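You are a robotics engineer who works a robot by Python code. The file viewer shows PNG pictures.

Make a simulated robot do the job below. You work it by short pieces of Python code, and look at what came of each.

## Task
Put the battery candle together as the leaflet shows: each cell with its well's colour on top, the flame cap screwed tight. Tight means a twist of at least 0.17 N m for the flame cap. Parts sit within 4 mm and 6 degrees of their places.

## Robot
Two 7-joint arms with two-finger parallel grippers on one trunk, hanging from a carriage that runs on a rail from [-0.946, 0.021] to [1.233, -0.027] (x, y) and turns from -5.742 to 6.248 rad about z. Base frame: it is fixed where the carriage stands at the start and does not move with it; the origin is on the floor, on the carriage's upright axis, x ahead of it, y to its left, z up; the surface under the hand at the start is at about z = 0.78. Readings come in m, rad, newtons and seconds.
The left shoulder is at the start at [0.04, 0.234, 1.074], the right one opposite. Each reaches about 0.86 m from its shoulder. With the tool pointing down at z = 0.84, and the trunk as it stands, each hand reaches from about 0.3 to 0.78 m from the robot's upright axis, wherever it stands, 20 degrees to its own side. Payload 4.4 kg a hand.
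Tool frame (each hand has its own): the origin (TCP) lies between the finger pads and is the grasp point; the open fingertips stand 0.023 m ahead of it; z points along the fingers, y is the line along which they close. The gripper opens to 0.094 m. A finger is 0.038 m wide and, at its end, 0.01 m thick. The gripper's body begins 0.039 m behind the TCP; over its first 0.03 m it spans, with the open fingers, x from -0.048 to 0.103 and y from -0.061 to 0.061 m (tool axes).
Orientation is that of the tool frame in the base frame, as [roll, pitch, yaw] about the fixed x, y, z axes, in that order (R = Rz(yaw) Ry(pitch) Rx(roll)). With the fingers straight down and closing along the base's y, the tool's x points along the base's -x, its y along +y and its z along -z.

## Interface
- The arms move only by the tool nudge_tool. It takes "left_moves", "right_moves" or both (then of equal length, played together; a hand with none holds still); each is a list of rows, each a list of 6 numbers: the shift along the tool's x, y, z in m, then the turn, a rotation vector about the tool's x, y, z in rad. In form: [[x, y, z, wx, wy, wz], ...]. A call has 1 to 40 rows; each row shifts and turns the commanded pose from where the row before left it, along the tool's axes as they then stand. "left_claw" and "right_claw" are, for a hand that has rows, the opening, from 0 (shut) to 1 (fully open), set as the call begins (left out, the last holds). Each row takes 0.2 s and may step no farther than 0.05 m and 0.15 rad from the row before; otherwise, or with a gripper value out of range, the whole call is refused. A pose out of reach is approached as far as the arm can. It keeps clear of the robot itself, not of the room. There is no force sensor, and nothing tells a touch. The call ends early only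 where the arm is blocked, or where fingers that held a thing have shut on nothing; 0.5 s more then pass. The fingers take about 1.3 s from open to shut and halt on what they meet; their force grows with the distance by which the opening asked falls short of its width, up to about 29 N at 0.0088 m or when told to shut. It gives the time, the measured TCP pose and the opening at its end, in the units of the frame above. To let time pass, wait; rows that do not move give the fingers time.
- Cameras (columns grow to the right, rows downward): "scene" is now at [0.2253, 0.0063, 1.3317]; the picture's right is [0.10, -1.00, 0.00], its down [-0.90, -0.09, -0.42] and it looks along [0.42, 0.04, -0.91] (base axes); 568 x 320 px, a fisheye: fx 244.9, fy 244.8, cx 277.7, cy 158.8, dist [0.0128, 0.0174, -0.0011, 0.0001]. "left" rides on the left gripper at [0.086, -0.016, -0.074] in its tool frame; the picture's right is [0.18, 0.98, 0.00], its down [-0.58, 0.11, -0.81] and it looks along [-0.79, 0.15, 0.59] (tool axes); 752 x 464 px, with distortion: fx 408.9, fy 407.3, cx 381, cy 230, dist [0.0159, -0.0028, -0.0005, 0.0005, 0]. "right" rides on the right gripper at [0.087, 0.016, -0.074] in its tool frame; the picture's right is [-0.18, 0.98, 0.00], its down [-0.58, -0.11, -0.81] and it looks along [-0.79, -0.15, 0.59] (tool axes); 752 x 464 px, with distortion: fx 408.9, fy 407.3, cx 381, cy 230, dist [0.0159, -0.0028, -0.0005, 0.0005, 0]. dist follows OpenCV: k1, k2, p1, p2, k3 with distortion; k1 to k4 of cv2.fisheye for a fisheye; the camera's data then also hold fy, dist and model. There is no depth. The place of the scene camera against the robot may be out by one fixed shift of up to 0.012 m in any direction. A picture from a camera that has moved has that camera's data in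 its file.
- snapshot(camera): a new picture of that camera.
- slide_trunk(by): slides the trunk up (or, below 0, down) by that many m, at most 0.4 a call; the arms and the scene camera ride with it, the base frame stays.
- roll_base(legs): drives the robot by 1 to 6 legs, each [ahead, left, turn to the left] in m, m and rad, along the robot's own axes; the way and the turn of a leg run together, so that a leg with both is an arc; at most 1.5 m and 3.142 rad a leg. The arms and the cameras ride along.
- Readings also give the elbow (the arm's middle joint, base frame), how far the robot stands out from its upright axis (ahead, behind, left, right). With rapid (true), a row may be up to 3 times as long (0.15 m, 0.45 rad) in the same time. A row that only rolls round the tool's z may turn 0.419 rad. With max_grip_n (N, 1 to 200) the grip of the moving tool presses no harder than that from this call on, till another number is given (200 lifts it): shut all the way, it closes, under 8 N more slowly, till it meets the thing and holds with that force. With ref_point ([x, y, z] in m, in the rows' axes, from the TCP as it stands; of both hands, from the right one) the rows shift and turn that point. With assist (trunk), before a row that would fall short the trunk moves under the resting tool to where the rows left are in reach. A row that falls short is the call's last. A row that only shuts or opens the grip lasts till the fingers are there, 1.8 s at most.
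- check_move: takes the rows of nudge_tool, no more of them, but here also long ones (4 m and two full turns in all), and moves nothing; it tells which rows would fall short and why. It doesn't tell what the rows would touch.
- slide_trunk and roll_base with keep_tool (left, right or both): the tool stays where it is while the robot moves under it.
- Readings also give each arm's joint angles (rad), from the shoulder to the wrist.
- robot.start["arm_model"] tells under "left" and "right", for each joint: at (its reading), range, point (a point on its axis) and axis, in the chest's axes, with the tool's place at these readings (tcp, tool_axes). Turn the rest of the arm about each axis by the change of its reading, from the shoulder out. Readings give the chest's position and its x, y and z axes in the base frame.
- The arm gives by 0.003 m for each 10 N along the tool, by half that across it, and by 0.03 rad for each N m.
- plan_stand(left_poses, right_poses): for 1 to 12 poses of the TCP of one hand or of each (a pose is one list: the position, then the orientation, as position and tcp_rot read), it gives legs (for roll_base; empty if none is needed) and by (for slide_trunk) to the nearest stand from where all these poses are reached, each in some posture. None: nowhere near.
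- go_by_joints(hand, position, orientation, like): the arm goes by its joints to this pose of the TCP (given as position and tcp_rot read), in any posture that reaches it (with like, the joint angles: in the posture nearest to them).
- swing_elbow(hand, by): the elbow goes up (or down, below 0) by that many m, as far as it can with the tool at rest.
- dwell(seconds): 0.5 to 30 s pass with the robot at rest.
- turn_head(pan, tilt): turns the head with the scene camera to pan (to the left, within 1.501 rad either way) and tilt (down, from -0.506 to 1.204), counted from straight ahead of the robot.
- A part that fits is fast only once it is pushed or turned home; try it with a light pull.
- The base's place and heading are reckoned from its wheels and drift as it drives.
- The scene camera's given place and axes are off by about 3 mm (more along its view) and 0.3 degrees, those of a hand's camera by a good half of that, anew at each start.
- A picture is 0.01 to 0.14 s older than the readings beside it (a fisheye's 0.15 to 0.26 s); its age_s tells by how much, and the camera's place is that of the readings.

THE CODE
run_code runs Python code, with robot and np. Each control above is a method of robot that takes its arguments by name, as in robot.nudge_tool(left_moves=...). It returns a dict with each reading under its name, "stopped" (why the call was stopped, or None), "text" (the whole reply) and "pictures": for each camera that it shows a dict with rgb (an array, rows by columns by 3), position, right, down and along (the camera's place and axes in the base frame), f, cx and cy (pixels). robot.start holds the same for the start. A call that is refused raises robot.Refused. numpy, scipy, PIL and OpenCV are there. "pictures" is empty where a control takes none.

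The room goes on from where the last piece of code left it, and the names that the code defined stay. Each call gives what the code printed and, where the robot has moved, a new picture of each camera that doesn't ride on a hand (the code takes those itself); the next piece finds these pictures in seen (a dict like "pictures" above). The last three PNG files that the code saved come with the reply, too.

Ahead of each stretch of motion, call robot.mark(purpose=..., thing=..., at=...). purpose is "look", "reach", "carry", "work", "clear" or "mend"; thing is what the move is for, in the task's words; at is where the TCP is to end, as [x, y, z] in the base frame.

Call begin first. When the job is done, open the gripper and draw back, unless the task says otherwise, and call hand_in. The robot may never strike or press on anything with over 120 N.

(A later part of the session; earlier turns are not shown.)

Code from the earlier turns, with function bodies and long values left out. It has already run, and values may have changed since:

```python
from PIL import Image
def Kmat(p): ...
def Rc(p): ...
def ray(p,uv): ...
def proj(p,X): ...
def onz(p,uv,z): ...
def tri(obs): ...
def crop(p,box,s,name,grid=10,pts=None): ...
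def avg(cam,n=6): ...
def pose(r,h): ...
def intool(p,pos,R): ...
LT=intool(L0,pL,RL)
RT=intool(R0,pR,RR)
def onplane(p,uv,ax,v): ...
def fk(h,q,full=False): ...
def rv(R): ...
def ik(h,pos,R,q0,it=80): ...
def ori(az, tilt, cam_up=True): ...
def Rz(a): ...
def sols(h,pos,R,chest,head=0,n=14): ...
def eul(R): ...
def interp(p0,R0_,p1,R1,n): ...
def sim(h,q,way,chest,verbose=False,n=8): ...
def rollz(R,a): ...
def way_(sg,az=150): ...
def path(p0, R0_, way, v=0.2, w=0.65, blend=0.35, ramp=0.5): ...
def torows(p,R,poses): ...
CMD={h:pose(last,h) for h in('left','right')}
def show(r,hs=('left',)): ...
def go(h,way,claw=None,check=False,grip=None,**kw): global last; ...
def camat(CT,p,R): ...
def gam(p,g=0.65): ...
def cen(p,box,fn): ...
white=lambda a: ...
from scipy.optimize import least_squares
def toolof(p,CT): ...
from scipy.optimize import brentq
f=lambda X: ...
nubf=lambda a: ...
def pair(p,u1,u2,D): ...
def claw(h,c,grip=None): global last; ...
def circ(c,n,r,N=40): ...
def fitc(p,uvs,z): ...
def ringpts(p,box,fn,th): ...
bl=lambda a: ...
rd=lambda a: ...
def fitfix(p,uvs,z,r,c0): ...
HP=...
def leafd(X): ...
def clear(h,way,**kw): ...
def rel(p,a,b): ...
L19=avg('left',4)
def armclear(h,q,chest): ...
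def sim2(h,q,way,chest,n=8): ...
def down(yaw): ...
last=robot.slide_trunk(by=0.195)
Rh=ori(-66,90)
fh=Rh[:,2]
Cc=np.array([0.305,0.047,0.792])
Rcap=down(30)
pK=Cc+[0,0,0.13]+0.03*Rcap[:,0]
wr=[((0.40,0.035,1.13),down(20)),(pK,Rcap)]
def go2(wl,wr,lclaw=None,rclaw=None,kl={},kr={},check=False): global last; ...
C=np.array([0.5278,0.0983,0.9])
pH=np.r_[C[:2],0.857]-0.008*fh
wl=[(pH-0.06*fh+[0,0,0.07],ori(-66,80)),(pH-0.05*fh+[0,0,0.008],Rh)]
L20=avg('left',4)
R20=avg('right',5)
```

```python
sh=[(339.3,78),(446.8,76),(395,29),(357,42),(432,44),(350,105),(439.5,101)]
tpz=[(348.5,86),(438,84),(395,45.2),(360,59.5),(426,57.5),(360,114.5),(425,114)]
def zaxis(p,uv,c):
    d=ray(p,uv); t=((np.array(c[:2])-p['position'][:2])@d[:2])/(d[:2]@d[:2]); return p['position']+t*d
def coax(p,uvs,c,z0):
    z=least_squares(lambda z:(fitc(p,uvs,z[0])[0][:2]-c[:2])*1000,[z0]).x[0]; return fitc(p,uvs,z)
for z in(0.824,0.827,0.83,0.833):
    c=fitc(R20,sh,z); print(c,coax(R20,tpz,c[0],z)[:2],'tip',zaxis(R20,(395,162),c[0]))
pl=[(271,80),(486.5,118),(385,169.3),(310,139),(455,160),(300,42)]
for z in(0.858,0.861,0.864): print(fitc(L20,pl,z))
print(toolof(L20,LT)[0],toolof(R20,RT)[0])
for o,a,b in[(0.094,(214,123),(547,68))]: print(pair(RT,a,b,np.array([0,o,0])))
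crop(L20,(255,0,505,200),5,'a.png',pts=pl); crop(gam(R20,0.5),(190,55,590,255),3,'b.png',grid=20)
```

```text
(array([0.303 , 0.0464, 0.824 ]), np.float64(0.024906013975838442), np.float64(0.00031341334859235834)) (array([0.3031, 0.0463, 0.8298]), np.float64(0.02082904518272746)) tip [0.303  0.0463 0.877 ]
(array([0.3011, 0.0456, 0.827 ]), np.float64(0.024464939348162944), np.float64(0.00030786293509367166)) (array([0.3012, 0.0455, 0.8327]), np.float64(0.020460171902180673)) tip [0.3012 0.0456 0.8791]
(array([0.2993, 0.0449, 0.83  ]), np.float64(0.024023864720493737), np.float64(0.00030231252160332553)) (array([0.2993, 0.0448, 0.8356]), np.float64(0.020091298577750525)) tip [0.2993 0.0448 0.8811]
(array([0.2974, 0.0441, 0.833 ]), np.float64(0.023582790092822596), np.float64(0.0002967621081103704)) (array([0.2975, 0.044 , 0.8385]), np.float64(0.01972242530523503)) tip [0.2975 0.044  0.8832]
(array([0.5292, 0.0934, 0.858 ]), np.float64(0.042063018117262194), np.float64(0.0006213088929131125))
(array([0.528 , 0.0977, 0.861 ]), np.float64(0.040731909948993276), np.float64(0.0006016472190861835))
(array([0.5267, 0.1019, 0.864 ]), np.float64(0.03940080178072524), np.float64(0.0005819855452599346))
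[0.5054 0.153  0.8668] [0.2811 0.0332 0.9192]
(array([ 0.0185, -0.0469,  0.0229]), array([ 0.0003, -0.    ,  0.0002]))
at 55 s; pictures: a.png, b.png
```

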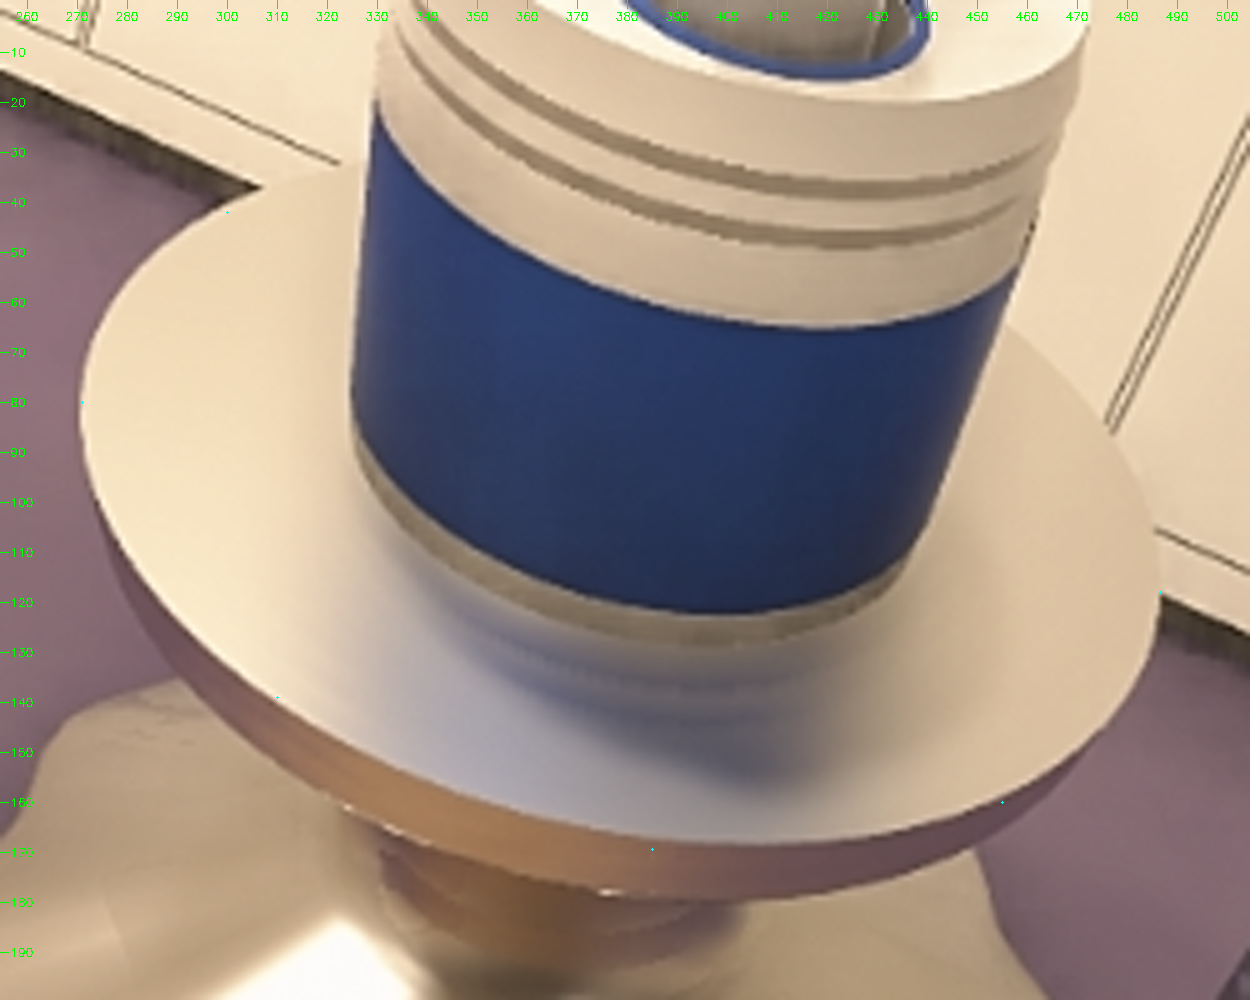

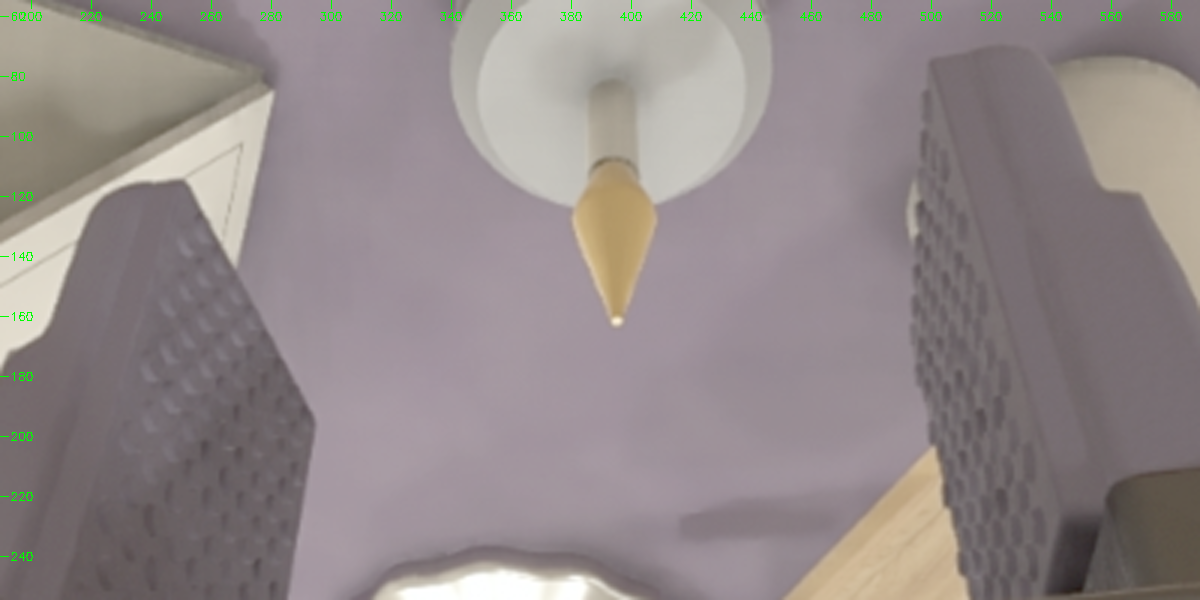

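```python
pl=[(270.3,81),(486.3,120),(402,168),(310,140.5),(455,158.5),(300,40.3),(465,73)]
Pc=fitc(L20,pl,0.861); print(Pc)
dl=np.r_[Pc[0][:2],0.858]-0.007*fh-toolof(L20,LT)[0]
dr=np.array([0.3027,0.0463,0.849])-toolof(R20,RT)[0]; print(dl,dr)
pr=CMD['right'][0]+dr
go2([(CMD['left'][0]+dl,Rh)],[(pr+[0,0,0.03],Rcap),(pr,Rcap)],kl=dict(v=0.045),kr=dict(v=0.06,blend=0.2))
print('leaf',armclear('right',np.array(last['right_joint angles']),np.array(last['chest position'])))
L21=avg('left',4);R21=avg('right',5)
crop(L21,(200,0,560,290),3,'a.png',grid=20); crop(gam(R21,0.7),(240,50,520,290),4,'b.png')
```

```text
(array([0.5286, 0.0972, 0.861 ]), np.float64(0.04091563346761279), np.float64(0.00013053898858143842))
[ 0.0203 -0.0494 -0.0088] [ 0.0216  0.0131 -0.0702]
[9, 9]
t 57.5 stopped None chest [0.2465, -0.0051, 1.4984]
left [0.5263 0.1025 0.8555] err mm [ 1.8  0.6 -0.7] rot err [ 0.0012 -0.0013 -0.0005] open 0.0943 q [0.019, 0.335, -0.878, 0.833, -0.276, 1.061, -2.772] elb [0.3156, 0.3289, 1.1395]
right [0.3027 0.0466 0.8519] err mm [2.1 1.5 0.1] rot err [-0.0014 -0.0008  0.002 ] open 0.0703 q [0.585, -0.103, -2.384, 1.463, -2.628, 1.129, -1.396] elb [0.4706, -0.1759, 1.1783]
leaf 0.06716170957307754
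at 58 s; pictures: scene, a.png, b.png
```

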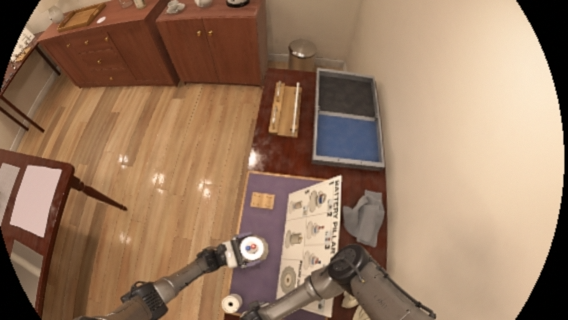

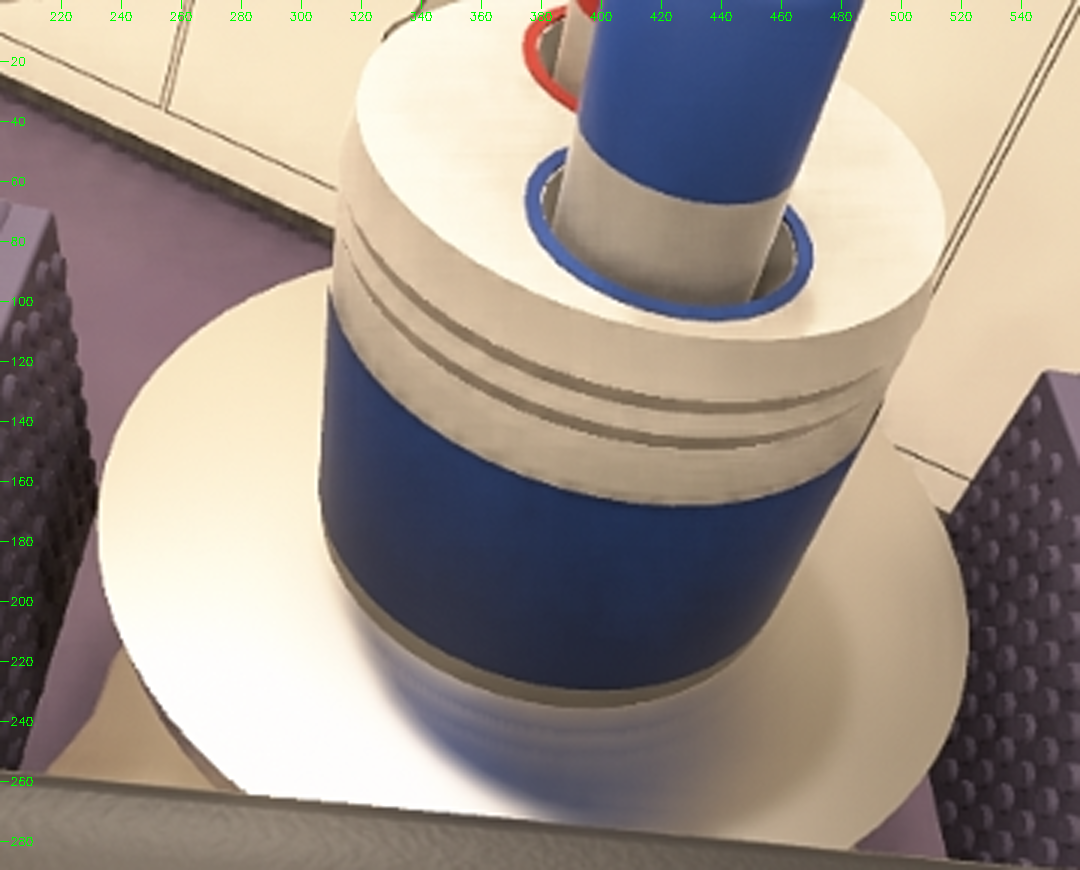

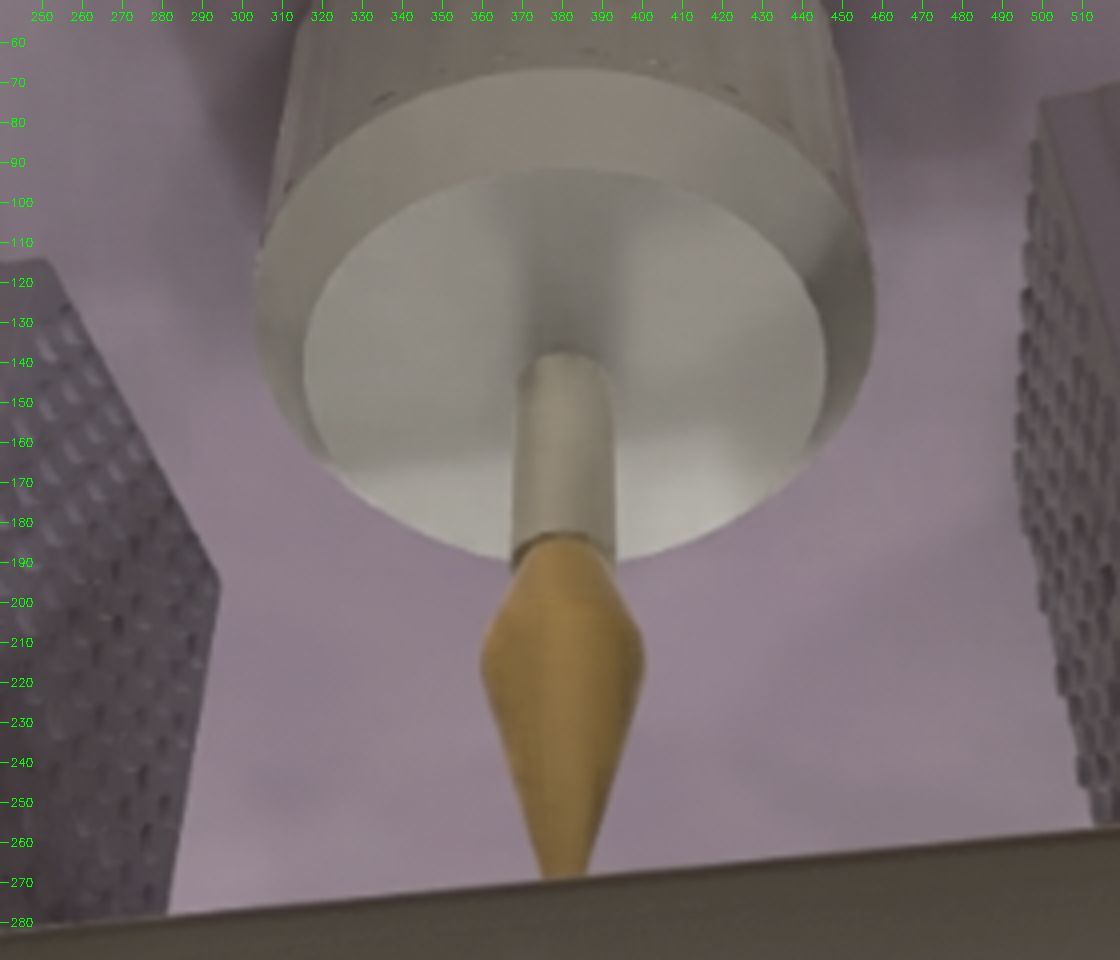

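```python
sh2=[(302.7,126),(458.3,126),(380,66),(322,89),(440,89),(311,153),(451,151)]
tp2=[(315.3,141),(445.7,141),(380,91.3),(333,109),(428,109),(345,183),(420,181.5)]
t20,t21=toolof(R20,RT),toolof(R21,RT); print(t21[0],t21[0]-t20[0],dr)
for r_ in(0.0238,0.0243,0.0248,0.0253):
    z0=brentq(lambda z:fitc(R20,sh,z)[1]-r_,0.8,0.85); z1=brentq(lambda z:fitc(R21,sh2,z)[1]-r_,0.8,0.85)
    c0,c1=fitc(R20,sh,z0),fitc(R21,sh2,z1)
    print(r_,c0[0],c1[0],round(c1[2],5),'move',(c0[0]-t20[0])-(c1[0]-t21[0]),'in tool',t21[1].T@(c1[0]-t21[0]),coax(R21,tp2,c1[0],z1)[:2])
for r_ in(0.02,0.0205,0.021):
    z0=brentq(lambda z:fitc(R20,tpz,z)[1]-r_,0.8,0.85); z1=brentq(lambda z:fitc(R21,tp2,z)[1]-r_,0.8,0.85)
    c0,c1=fitc(R20,tpz,z0),fitc(R21,tp2,z1); print(r_,c0[0],c1[0],'in tool',t21[1].T@(c1[0]-t21[0]))
pl2=[(232,175),(522.5,210),(283,264),(484,281.5),(309,88.5),(250,122),(506,162)]
tl=toolof(L21,LT); z=brentq(lambda z:fitc(L21,pl2,z)[1]-0.0409,0.8,0.88); c=fitc(L21,pl2,z); print(c,tl[1].T@(c[0]-tl[0]))
tt=[(318,33),(514.5,78),(450,112.7),(350,80),(400,104.5),(500,102)]
print(coax(L21,tt,c[0],0.9))
```

```text
[0.3035 0.046  0.8512] [ 0.0224  0.0128 -0.0679] [ 0.0216  0.0131 -0.0702]
0.0238 [0.2983 0.0445 0.8315] [0.3012 0.0446 0.8261] 0.0003 move [ 0.0195  0.0127 -0.0626] in tool [0.0026 0.     0.0251] (array([0.3012, 0.0447, 0.8316]), np.float64(0.019670963679202368))
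0.0243 [0.3005 0.0453 0.8281] [0.3029 0.0452 0.8241] 0.0003 move [ 0.02    0.0129 -0.0639] in tool [ 0.0008 -0.0003  0.0272] (array([0.3029, 0.0453, 0.8296]), np.float64(0.02008421922349185))
0.0248 [0.3026 0.0462 0.8247] [0.3046 0.0458 0.822 ] 0.00031 move [ 0.0204  0.0132 -0.0652] in tool [-0.0009 -0.0006  0.0293] (array([0.3046, 0.0459, 0.8276]), np.float64(0.02049747478860661))
0.0253 [0.3047 0.0471 0.8213] [0.3063 0.0464 0.8199] 0.00032 move [ 0.0208  0.0134 -0.0665] in tool [-0.0027 -0.001   0.0313] (array([0.3063, 0.0465, 0.8257]), np.float64(0.02091073029822057))
0.02 [0.2989 0.0446 0.8364] [0.3025 0.0451 0.83  ] in tool [ 0.0012 -0.0002  0.0212]
0.0205 [0.3014 0.0456 0.8324] [0.3046 0.0459 0.8276] in tool [-0.0009 -0.0006  0.0236]
0.021 [0.3039 0.0466 0.8285] [0.3066 0.0466 0.8252] in tool [-0.0031 -0.001   0.026 ]
(array([0.5289, 0.0957, 0.86  ]), np.float64(0.040900000000001296), np.float64(0.00037258255087836006)) [0.0037 0.0003 0.0079]
(array([0.5286, 0.0957, 0.898 ]), np.float64(0.020983317354126764), np.float64(0.00022024932094240335))
at 58 s; pictures: none, as the robot has not moved
```

```python
go2([(CMD['left'][0],Rh)],[(CMD['right'][0]+Rcap@[-0.0014,-0.0007,0.0135],Rcap)],lclaw=0,kr=dict(v=0.025))
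R22=avg('right',4)
claw('right',0,14)
print('leaf',armclear('right',np.array(last['right_joint angles']),np.array(last['chest position'])))
L22=avg('left',4);R23=avg('right',5)
crop(L22,(200,0,560,290),3,'a.png',grid=20); crop(gam(R23,0.7),(240,0,520,290),4,'b.png')
```

```text
[2, 6]
t 59.9 stopped None chest [0.2464, -0.0051, 1.4984]
left [0.526  0.1025 0.8554] err mm [ 1.5  0.6 -0.8] rot err [ 0.0022 -0.0018  0.0035] open 0.0816 q [0.019, 0.335, -0.878, 0.831, -0.276, 1.061, -2.773] elb [0.3156, 0.3289, 1.1395]
right [0.3028 0.0447 0.8374] err mm [ 0.6 -0.5 -0.9] rot err [-0.0005 -0.0003  0.001 ] open 0.0703 q [0.567, -0.108, -2.389, 1.408, -2.628, 1.093, -1.412] elb [0.4674, -0.1788, 1.1739]
t 61.5 stopped None chest [0.2464, -0.0051, 1.4984]
right [0.3028 0.0446 0.8374] err mm [ 0.6 -0.6 -0.9] rot err [-0.0001  0.0034  0.001 ] open 0.0499 q [0.569, -0.108, -2.389, 1.408, -2.627, 1.089, -1.414] elb [0.4703, -0.1791, 1.1732]
leaf 0.0638150037105644
at 62 s; pictures: scene, a.png, b.png
```

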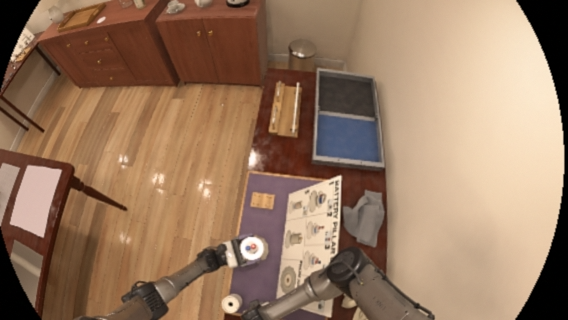

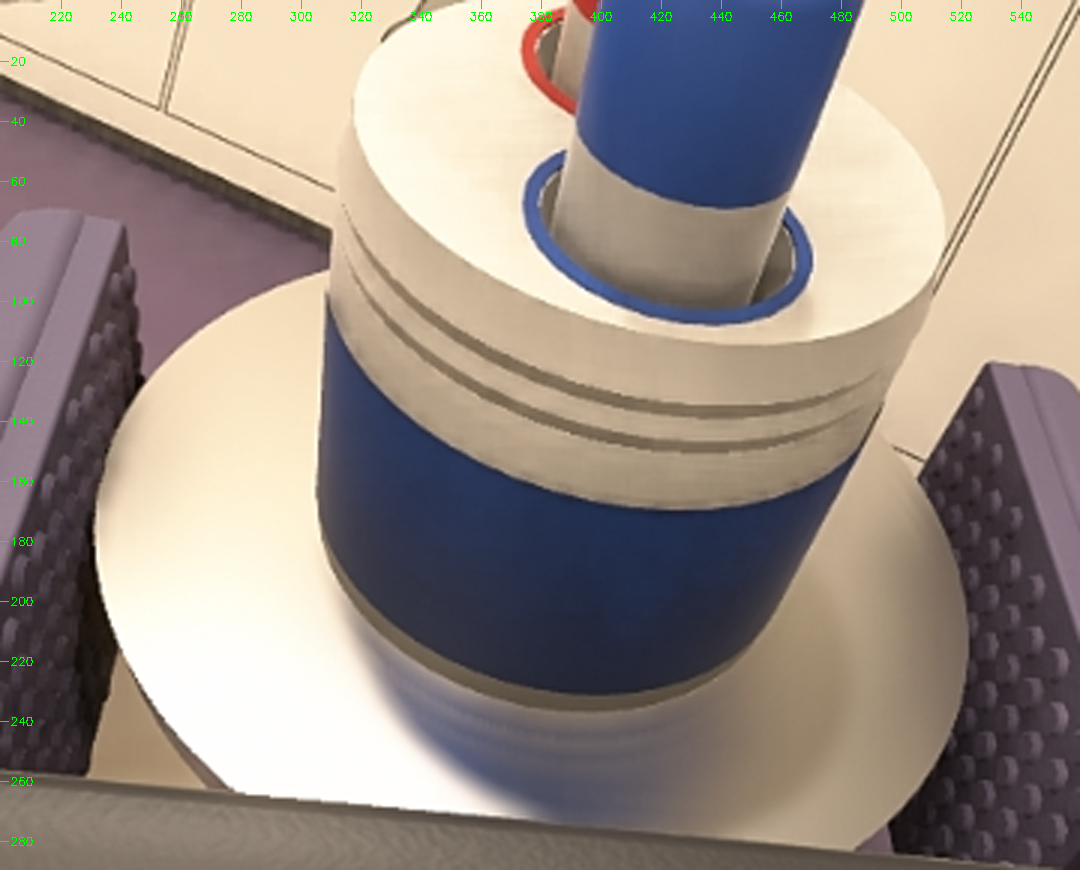

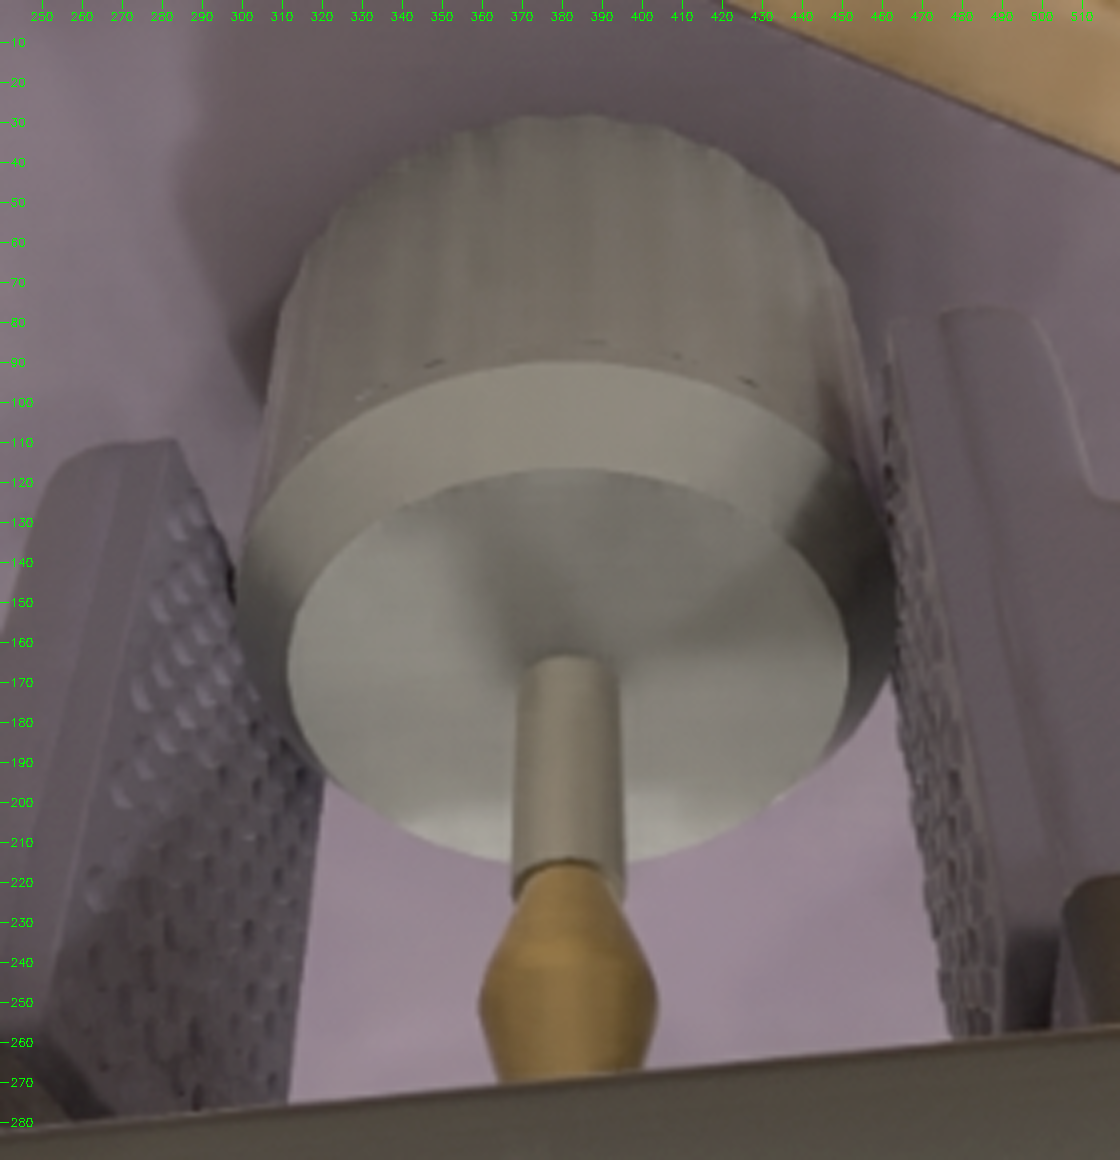

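```python
RTz=dict(RT)
sh3=[(298.5,153),(463.5,151),(380,89.5),(320,112.5),(443,113),(305,178),(458,177)]
tp3=[(311,167),(451.3,166),(381,116),(330,133.5),(432,133),(340,205.5),(425,204)]
z=brentq(lambda z:fitc(RT,sh3,z)[1]-0.025,0,0.04); cs=fitc(RT,sh3,z); ct=coax(RT,tp3,cs[0],z); cb_=coax(RT,[(383,27.7),(340,38),(428,42.5),(320,56),(446,61)],cs[0],0.05); print(cs,ct,cb_)
capB=cb_[0]
R90=down(85)
T0=np.array([0.5286,0.0963,0.898])
pE=T0+[0,0,0.028]-R90@capB; print(pE)
p0=CMD['right'][0]
wayE=[(p0+[0,0,0.08],Rcap),((0.40,0.06,0.99),down(55)),(pE+[-0.015,0,0.02],down(80)),(pE,R90)]
print(clear('right',wayE)); go('right',wayE,check=True)
pS=T0+[0,0,-0.011]-R90@capB
poses=[(p0+[0,0,0.15],Rcap),(pE,R90),(pS,R90)]+[(pS,down(85-15*k)) for k in range(1,23)]
print(robot.check_move(right_moves=torows(*CMD['right'],poses))['text'])
```

```text
(array([ 0.0001, -0.0003,  0.0162]), np.float64(0.024999999999999984), np.float64(0.0005993759457856782)) (array([ 0.    , -0.0003,  0.0119]), np.float64(0.020566500700971515), np.float64(0.00022720066769106942)) (array([ 0.0001, -0.0003,  0.0471]), np.float64(0.025269777539349905), np.float64(0.00010229211329942575))
[0.5283 0.0964 0.9731]
0.011
12 every row is in reach
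every row is in reach
at 62 s; pictures: scene
```

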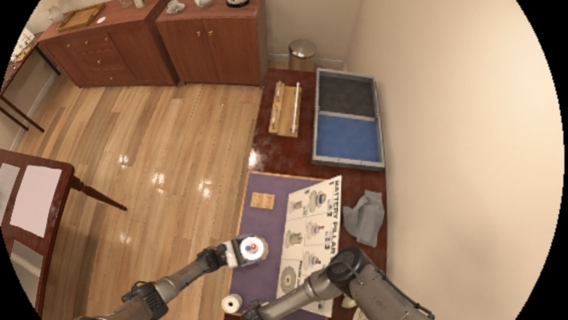

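```python
wayE=[(p0+[0,0,0.08],Rcap),((0.40,0.065,0.99),down(55)),(pE+[-0.01,0,0.022],down(83)),(pE,R90)]
print([round(float(leafd(p+HP['right']@R.T).min()),3) for p,R in path(*CMD['right'],wayE)])
robot.mark(purpose='carry',thing='flame cap',at=pS.tolist())
go('right',wayE,v=0.11,blend=0.25,ramp=0.7)
L24=avg('left',4);R24=avg('right',5)
crop(L24,(200,0,560,290),3,'a.png',grid=20); crop(gam(R24,0.7),(240,0,520,290),4,'b.png')
```

```text
[0.011, 0.018, 0.032, 0.048, 0.064, 0.08, 0.085, 0.089, 0.092, 0.093, 0.097, 0.094, 0.091]
t 65.9 stopped None chest [0.2464, -0.0051, 1.4987]
right [0.5301 0.0971 0.9723] err mm [ 1.8  0.7 -0.8] rot err [ 0.0027 -0.0038  0.0021] open 0.0499 q [1.094, -0.131, -2.218, 1.517, -2.096, 1.031, -2.674] elb [0.6061, -0.1647, 1.3132]
at 66 s; pictures: scene, a.png, b.png
```

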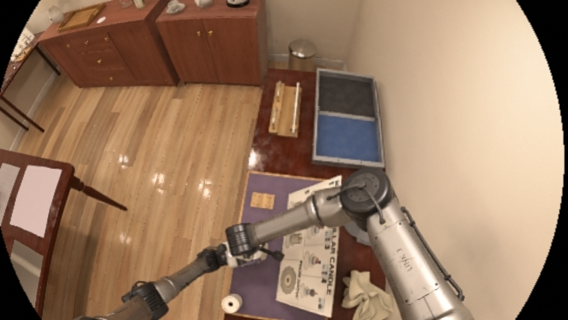

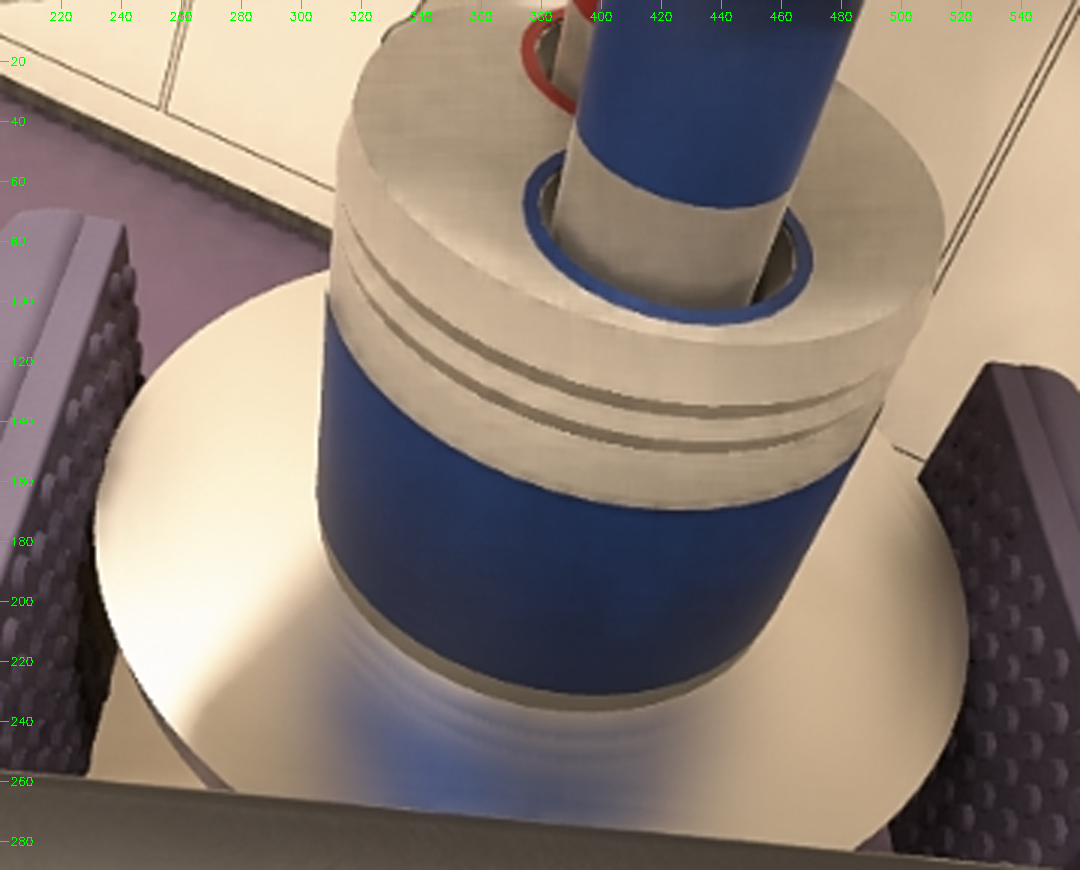

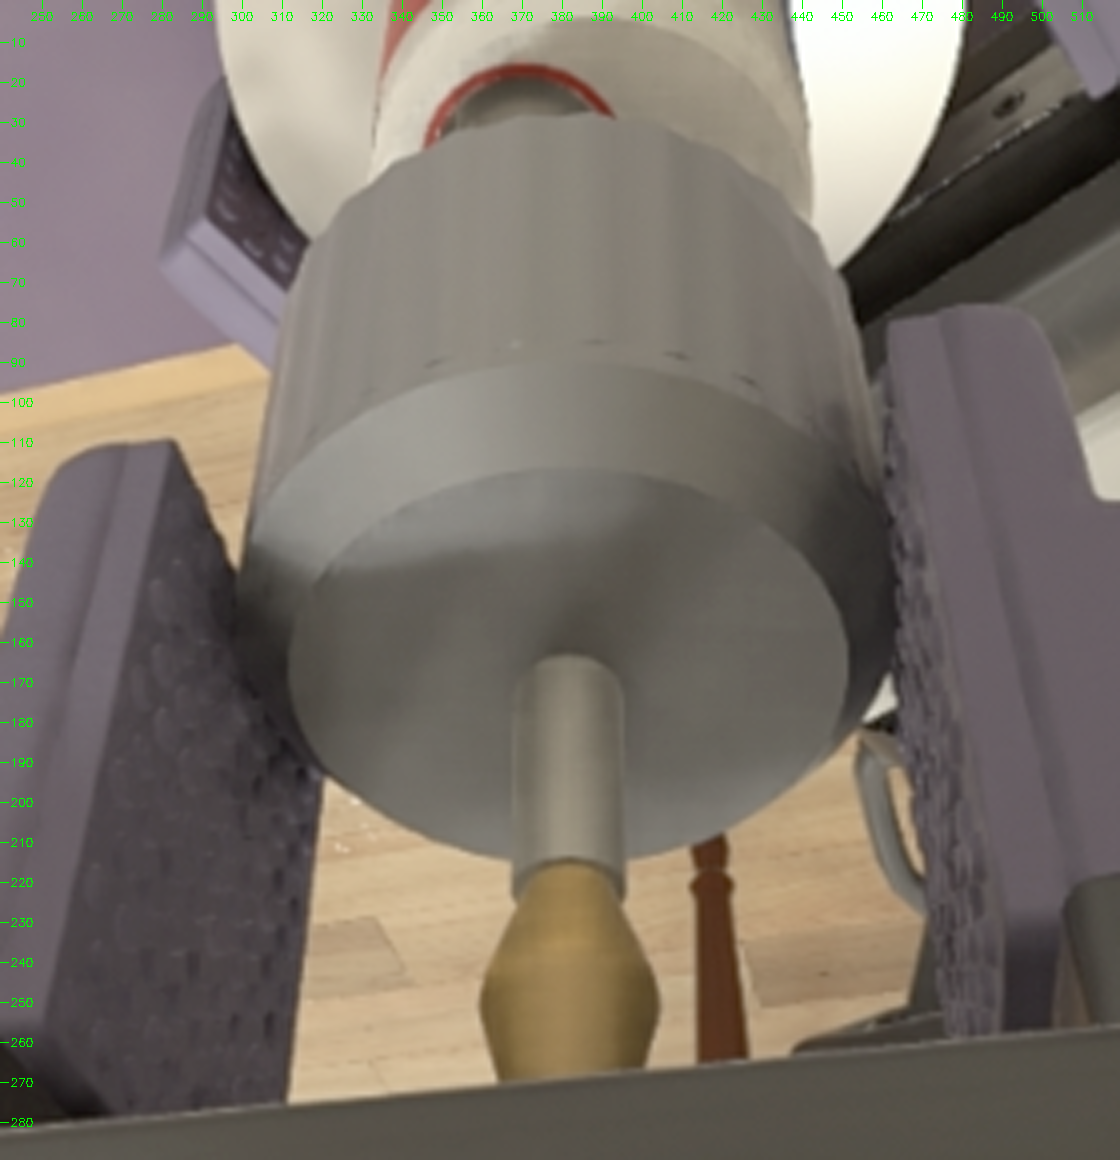

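```python
def byr(p,uvs,r,lo=0.78,hi=0.935):
    z=brentq(lambda z:fitc(p,uvs,z)[1]-r,lo,hi); return fitc(p,uvs,z)
t24=toolof(R24,RT); cbw=t24[0]+t24[1]@capB
plr=[(293.5,0),(300,33),(317,59),(481,5),(473,37),(449,66)]
print(cbw,byr(R24,plr,0.041),[fitfix(R24,plr,z,0.041,T0) for z in(0.858,0.861)])
tr=[(384,3),(420,14.5),(439,38),(345,19),(333,42)]
print([fitfix(R24,tr,z,0.021,T0) for z in(0.896,0.899)])
d=fitfix(R24,plr,0.86,0.041,T0)-cbw; print(d)
d=np.clip(d,-0.003,0.003); d[2]=0
p0=CMD['right'][0]+d
go('right',[(p0+[0,0,-0.005],R90),(p0+[0,0,-0.022],R90)],v=0.03,blend=0.1)
L25=avg('left',4);R25=avg('right',5)
crop(gam(L25,0.8),(280,0,560,200),4,'a.png'); crop(gam(R25,0.7),(260,0,510,150),5,'b.png')
```

```text
[0.531  0.0966 0.9256] (array([0.5286, 0.0979, 0.8618]), np.float64(0.04100000000000373), np.float64(0.000581156219185329)) [array([0.5295, 0.1011, 0.858 ]), array([0.5288, 0.0986, 0.861 ])]
[array([0.5298, 0.0992, 0.896 ]), array([0.5295, 0.098 , 0.899 ])]
[-0.0019  0.0028 -0.0656]
t 67.6 stopped None chest [0.2464, -0.0051, 1.4987]
right [0.5285 0.0996 0.9503] err mm [ 2.1  0.4 -0.8] rot err [ 0.0027 -0.0038  0.0021] open 0.0499 q [1.051, -0.15, -2.238, 1.442, -2.105, 1.002, -2.697] elb [0.596, -0.1596, 1.3007]
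at 68 s; pictures: scene, a.png, b.png
```

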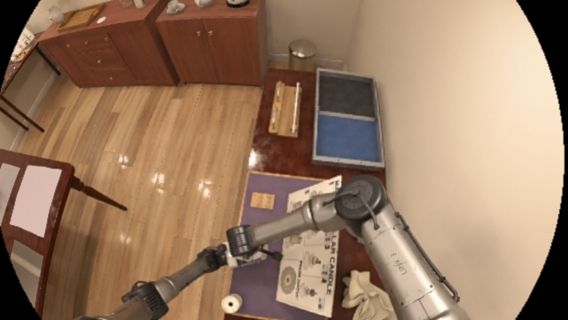

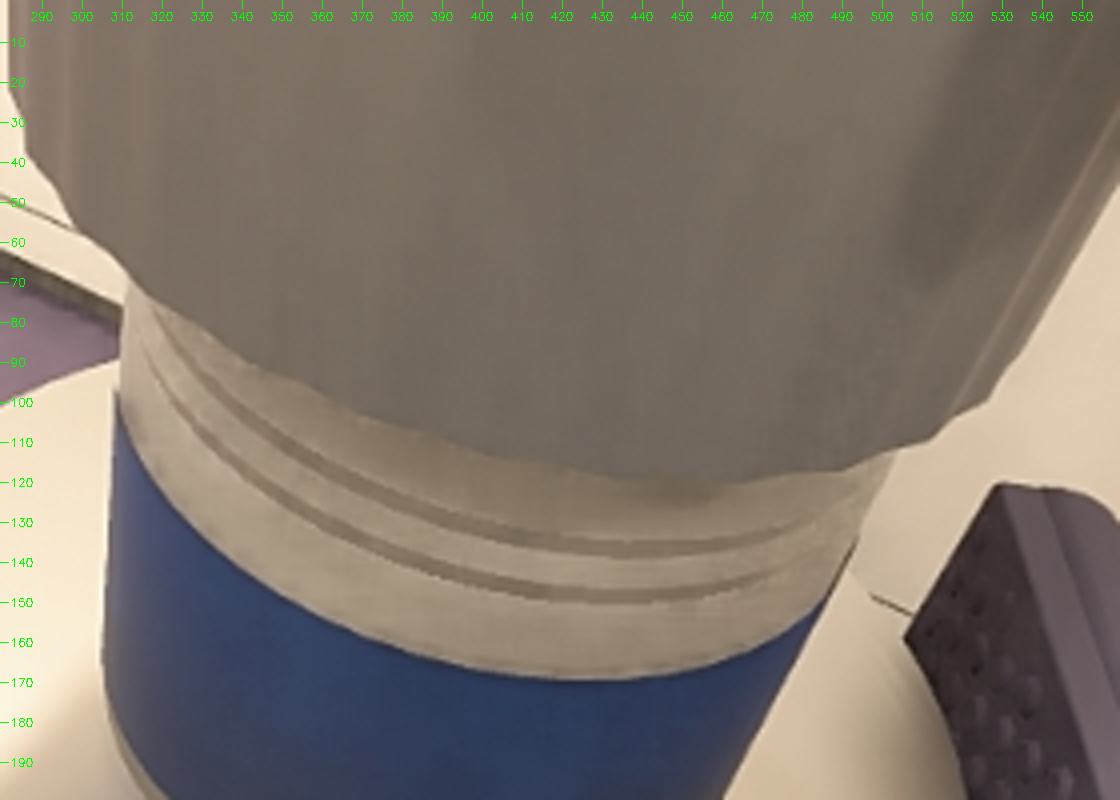

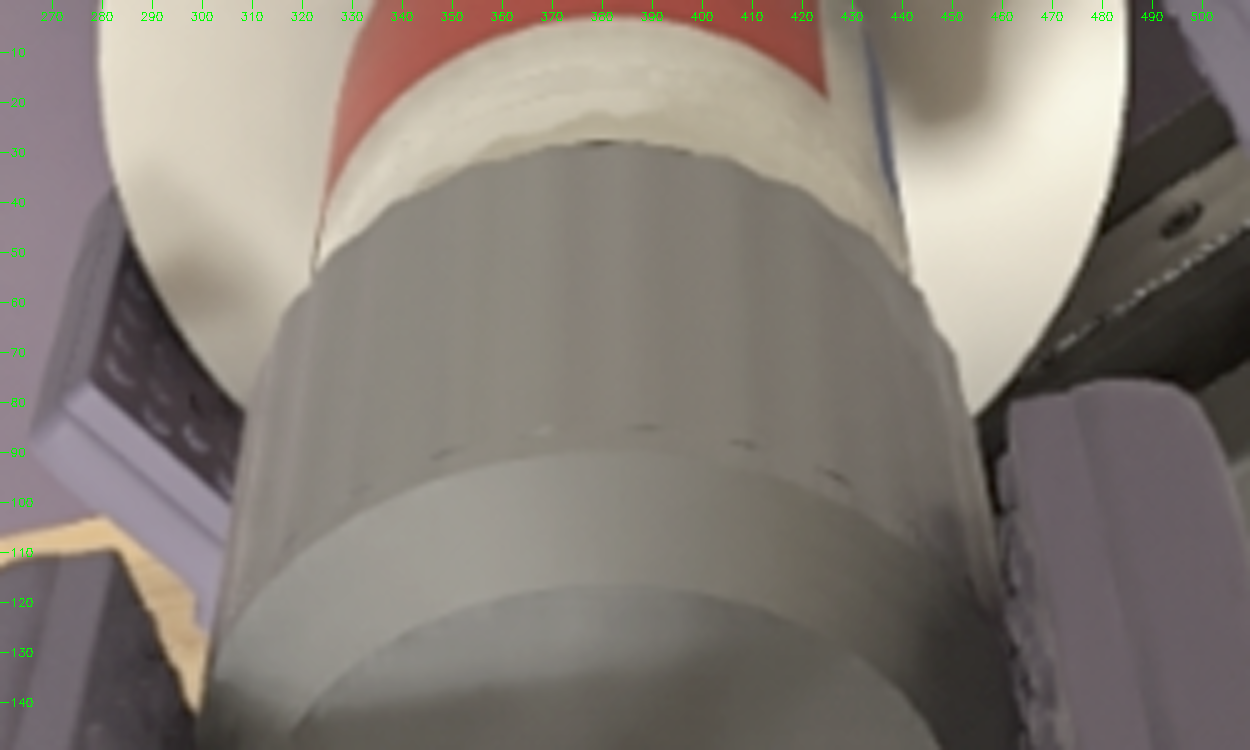

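```python
tt=[(316.8,35),(514.3,79),(450,114.3),(350,83.5),(400,106.5),(500,102.5)]
Tc=byr(L25,tt,0.021); print('tube',Tc)
bt=[(310,104),(330,135),(370,158),(428,169.3),(470,162),(486,149)]
Bc=coax(L25,bt,Tc[0],0.885); print('band',Bc)
rim=[(281.5,21),(286,37.5),(298,57),(316,73.5),(341,90),(370,103),(407,114),(451,120),(490,117),(511,109.5),(526.5,99.5),(534,88)]
for z in(0.899,0.901,0.903,0.905):
    c=fitc(L25,rim,z); print('left: cap-band',(c[0]-Bc[0])*1000,c[1:])
br=[(383,2.7),(350,11.7),(333,26),(325,41),(410,8.7),(424.5,18.5)]
t25=toolof(R25,RT); cbw=t25[0]+t25[1]@capB
for dz in(0.014,0.016,0.018,0.02): print('right: cap-band',(cbw-fitfix(R25,br,cbw[2]-dz,Bc[1],T0))*1000,fitc(R25,br,cbw[2]-dz)[1])
print('plate',(cbw-byr(R25,[(279,10),(283,39),(308,81),(485,12),(479,48),(455,82)],0.041)[0])*1000)
for uv in[(436,136.5),(434,148.5),(428,169.3),(450,114.3)]:
    d=ray(L25,uv);o=L25['position']; t=brentq(lambda t:np.linalg.norm((o+t*d-Tc[0])[:2])-0.0215,0,0.105); print(uv,(o+t*d)[2])
```

```text
tube (array([0.5284, 0.0962, 0.8978]), np.float64(0.020999999999999432), np.float64(0.00012462938264828222))
band (array([0.5283, 0.0962, 0.8849]), np.float64(0.022386426598144604), np.float64(0.00022535461645985938))
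left: cap-band [ 2.2038 -2.6036 14.1058] (np.float64(0.02729151724186512), np.float64(0.00016128895496759013))
left: cap-band [ 1.2546  1.2481 16.1058] (np.float64(0.026030939078276905), np.float64(0.0001538391187164874))
left: cap-band [ 0.3054  5.0998 18.1058] (np.float64(0.024770360914674362), np.float64(0.00014638928245437957))
left: cap-band [-0.6438  8.9515 20.1058] (np.float64(0.02350978275108639), np.float64(0.00013893944620065393))
right: cap-band [ 1.5239  3.0729 14.    ] 0.021620873869057807
right: cap-band [ 1.2084  2.2503 16.    ] 0.02194159038187714
right: cap-band [ 0.8931  1.4295 18.    ] 0.02226230689471081
right: cap-band [ 0.5778  0.6103 20.    ] 0.022583023407521222
plate [ 0.8582  1.7738 42.6919]
(436, 136.5) 0.893005872680783
(434, 148.5) 0.889937408949803
(428, 169.3) 0.8840900171607978
(450, 114.3) 0.8982567396626415
at 68 s; pictures: none, as the robot has not moved
```

```python
p0=CMD['right'][0]+[-0.0011,-0.002,0]
go('right',[(p0+[0,0,-0.001],R90),(p0+[0,0,-0.0105],R90)],v=0.014,blend=0.05)
L26=avg('left',4);R26=avg('right',5)
def rimover(p,name,zs):
    pts=np.vstack([proj(p,circ(np.r_[Tc[0][:2],z],(0,0,1),0.0254,90)) for z in zs]); crop(gam(p,0.8),(260,0,560,220),4,name,pts=pts)
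def asL(p):
    q=dict(L25); q['rgb']=p['rgb']; return q
rimover(asL(L26),'a.png',[0.891]); crop(gam(R26,0.7),(260,0,510,150),5,'b.png')
```

```text
t 69.1 stopped None chest [0.2465, -0.0052, 1.4989]
right [0.5288 0.0975 0.9416] err mm [3.5 0.3 1. ] rot err [ 0.0027 -0.0038  0.0021] open 0.0499 q [1.037, -0.15, -2.246, 1.424, -2.112, 0.99, -2.702] elb [0.5912, -0.1588, 1.2965]
at 69 s; pictures: scene, a.png, b.png
```

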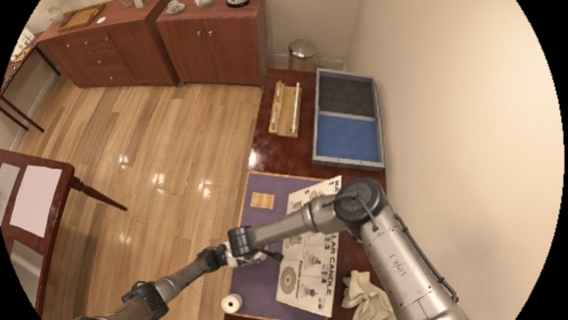

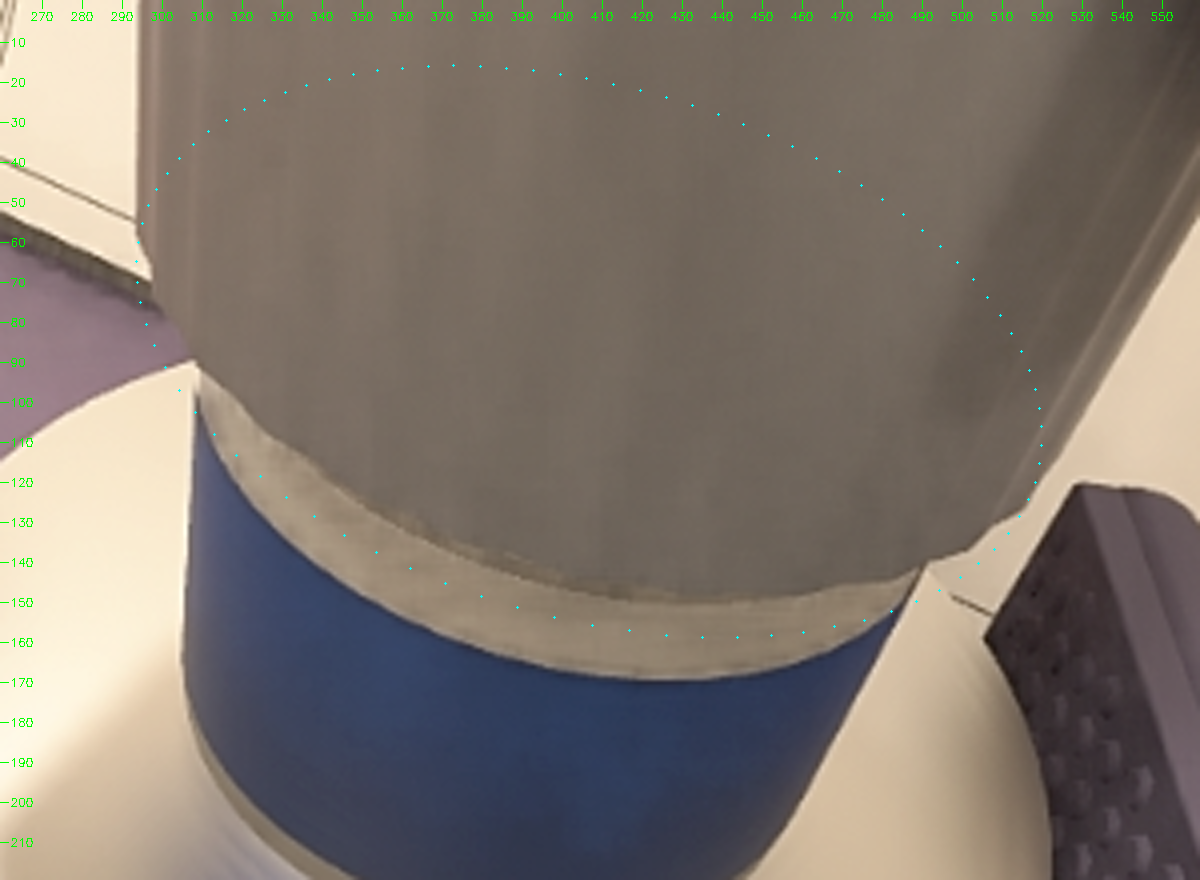

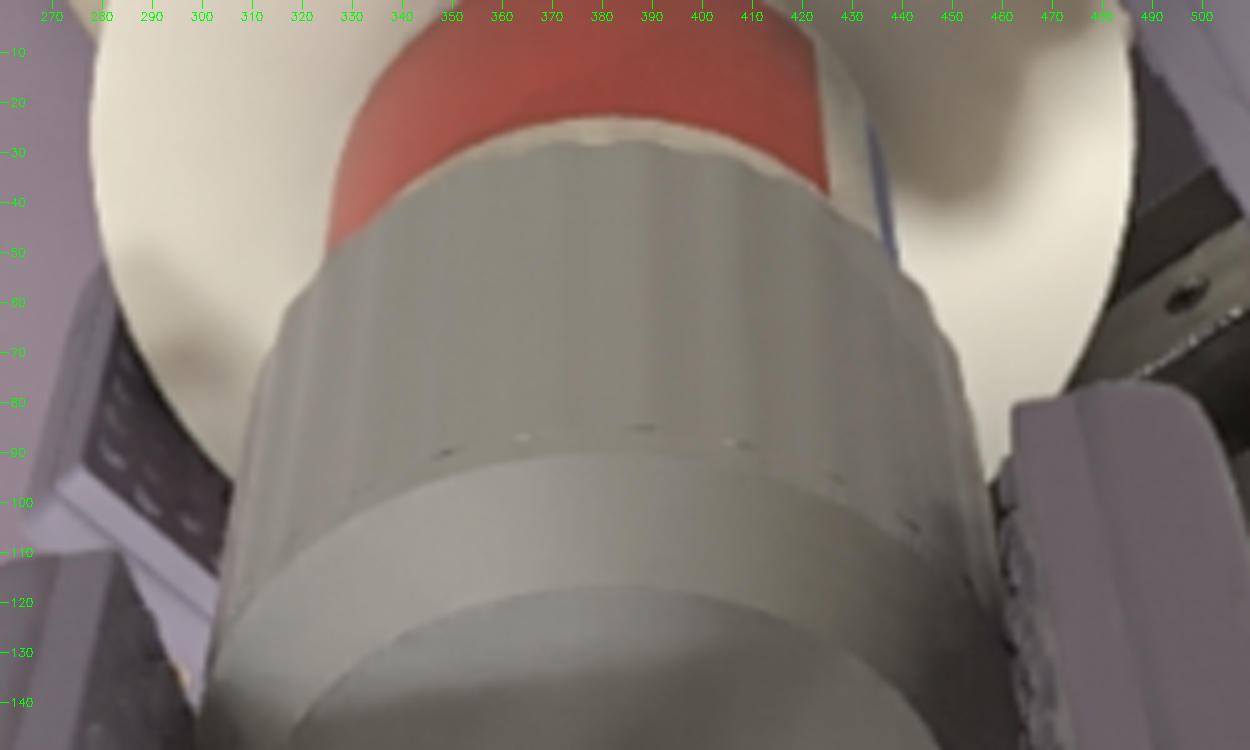

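```python
def roll(h,ang,step=0.24,claw=None,grip=None):
    global last
    n=int(np.ceil(abs(ang)/step))+1; w=np.ones(n); w[0]=w[-1]=0.5; w*=ang/w.sum()
    a={h+'_moves':[[0,0,0,0,0,float(x)] for x in w]}
    if claw is not None:a[h+'_claw']=claw
    if grip is not None:a['max_grip_n']=grip
    last=robot.nudge_tool(**a)
    if last['stopped']: print(last['text']); CMD[h]=pose(last,h)
    else: CMD[h]=(CMD[h][0],CMD[h][1]@Rz(ang))
    show(last,('left','right'))
print(coax(L25,[(293.5,57),(309,91),(350,124),(400,145),(435,150),(486,143),(502,136.5),(516,126)],Tc[0],0.893))
robot.mark(purpose='work',thing='flame cap, screwed tight',at=(CMD['right'][0]-[0,0,0.003]).tolist())
roll('right',np.radians(150))
L27=avg('left',4);R27=avg('right',5)
rimover(asL(L27),'a.png',[0.891]); crop(gam(R27,0.7),(260,0,510,150),5,'b.png'); Image.fromarray(R27['rgb']).save('c.png')
```

```text
(array([0.5283, 0.0962, 0.8934]), np.float64(0.02540179033824471), np.float64(0.00024309633163745875))
t 71.9 stopped None chest [0.2464, -0.005, 1.4985]
left [0.5261 0.1025 0.8553] err mm [ 1.6  0.6 -0.9] rot err [ 0.0005 -0.0006  0.0025] open 0.0816 q [0.019, 0.335, -0.878, 0.831, -0.276, 1.063, -2.773] elb [0.3156, 0.3322, 1.1366]
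right [0.5272 0.0984 0.941 ] err mm [1.9 1.2 0.4] rot err [-0.0016  0.001   0.0059] open 0.0499 q [0.632, 0.016, -1.684, 1.414, -2.499, 1.367, -0.456] elb [0.5038, -0.2159, 1.1957]
at 72 s; pictures: scene, a.png, b.png, c.png
```

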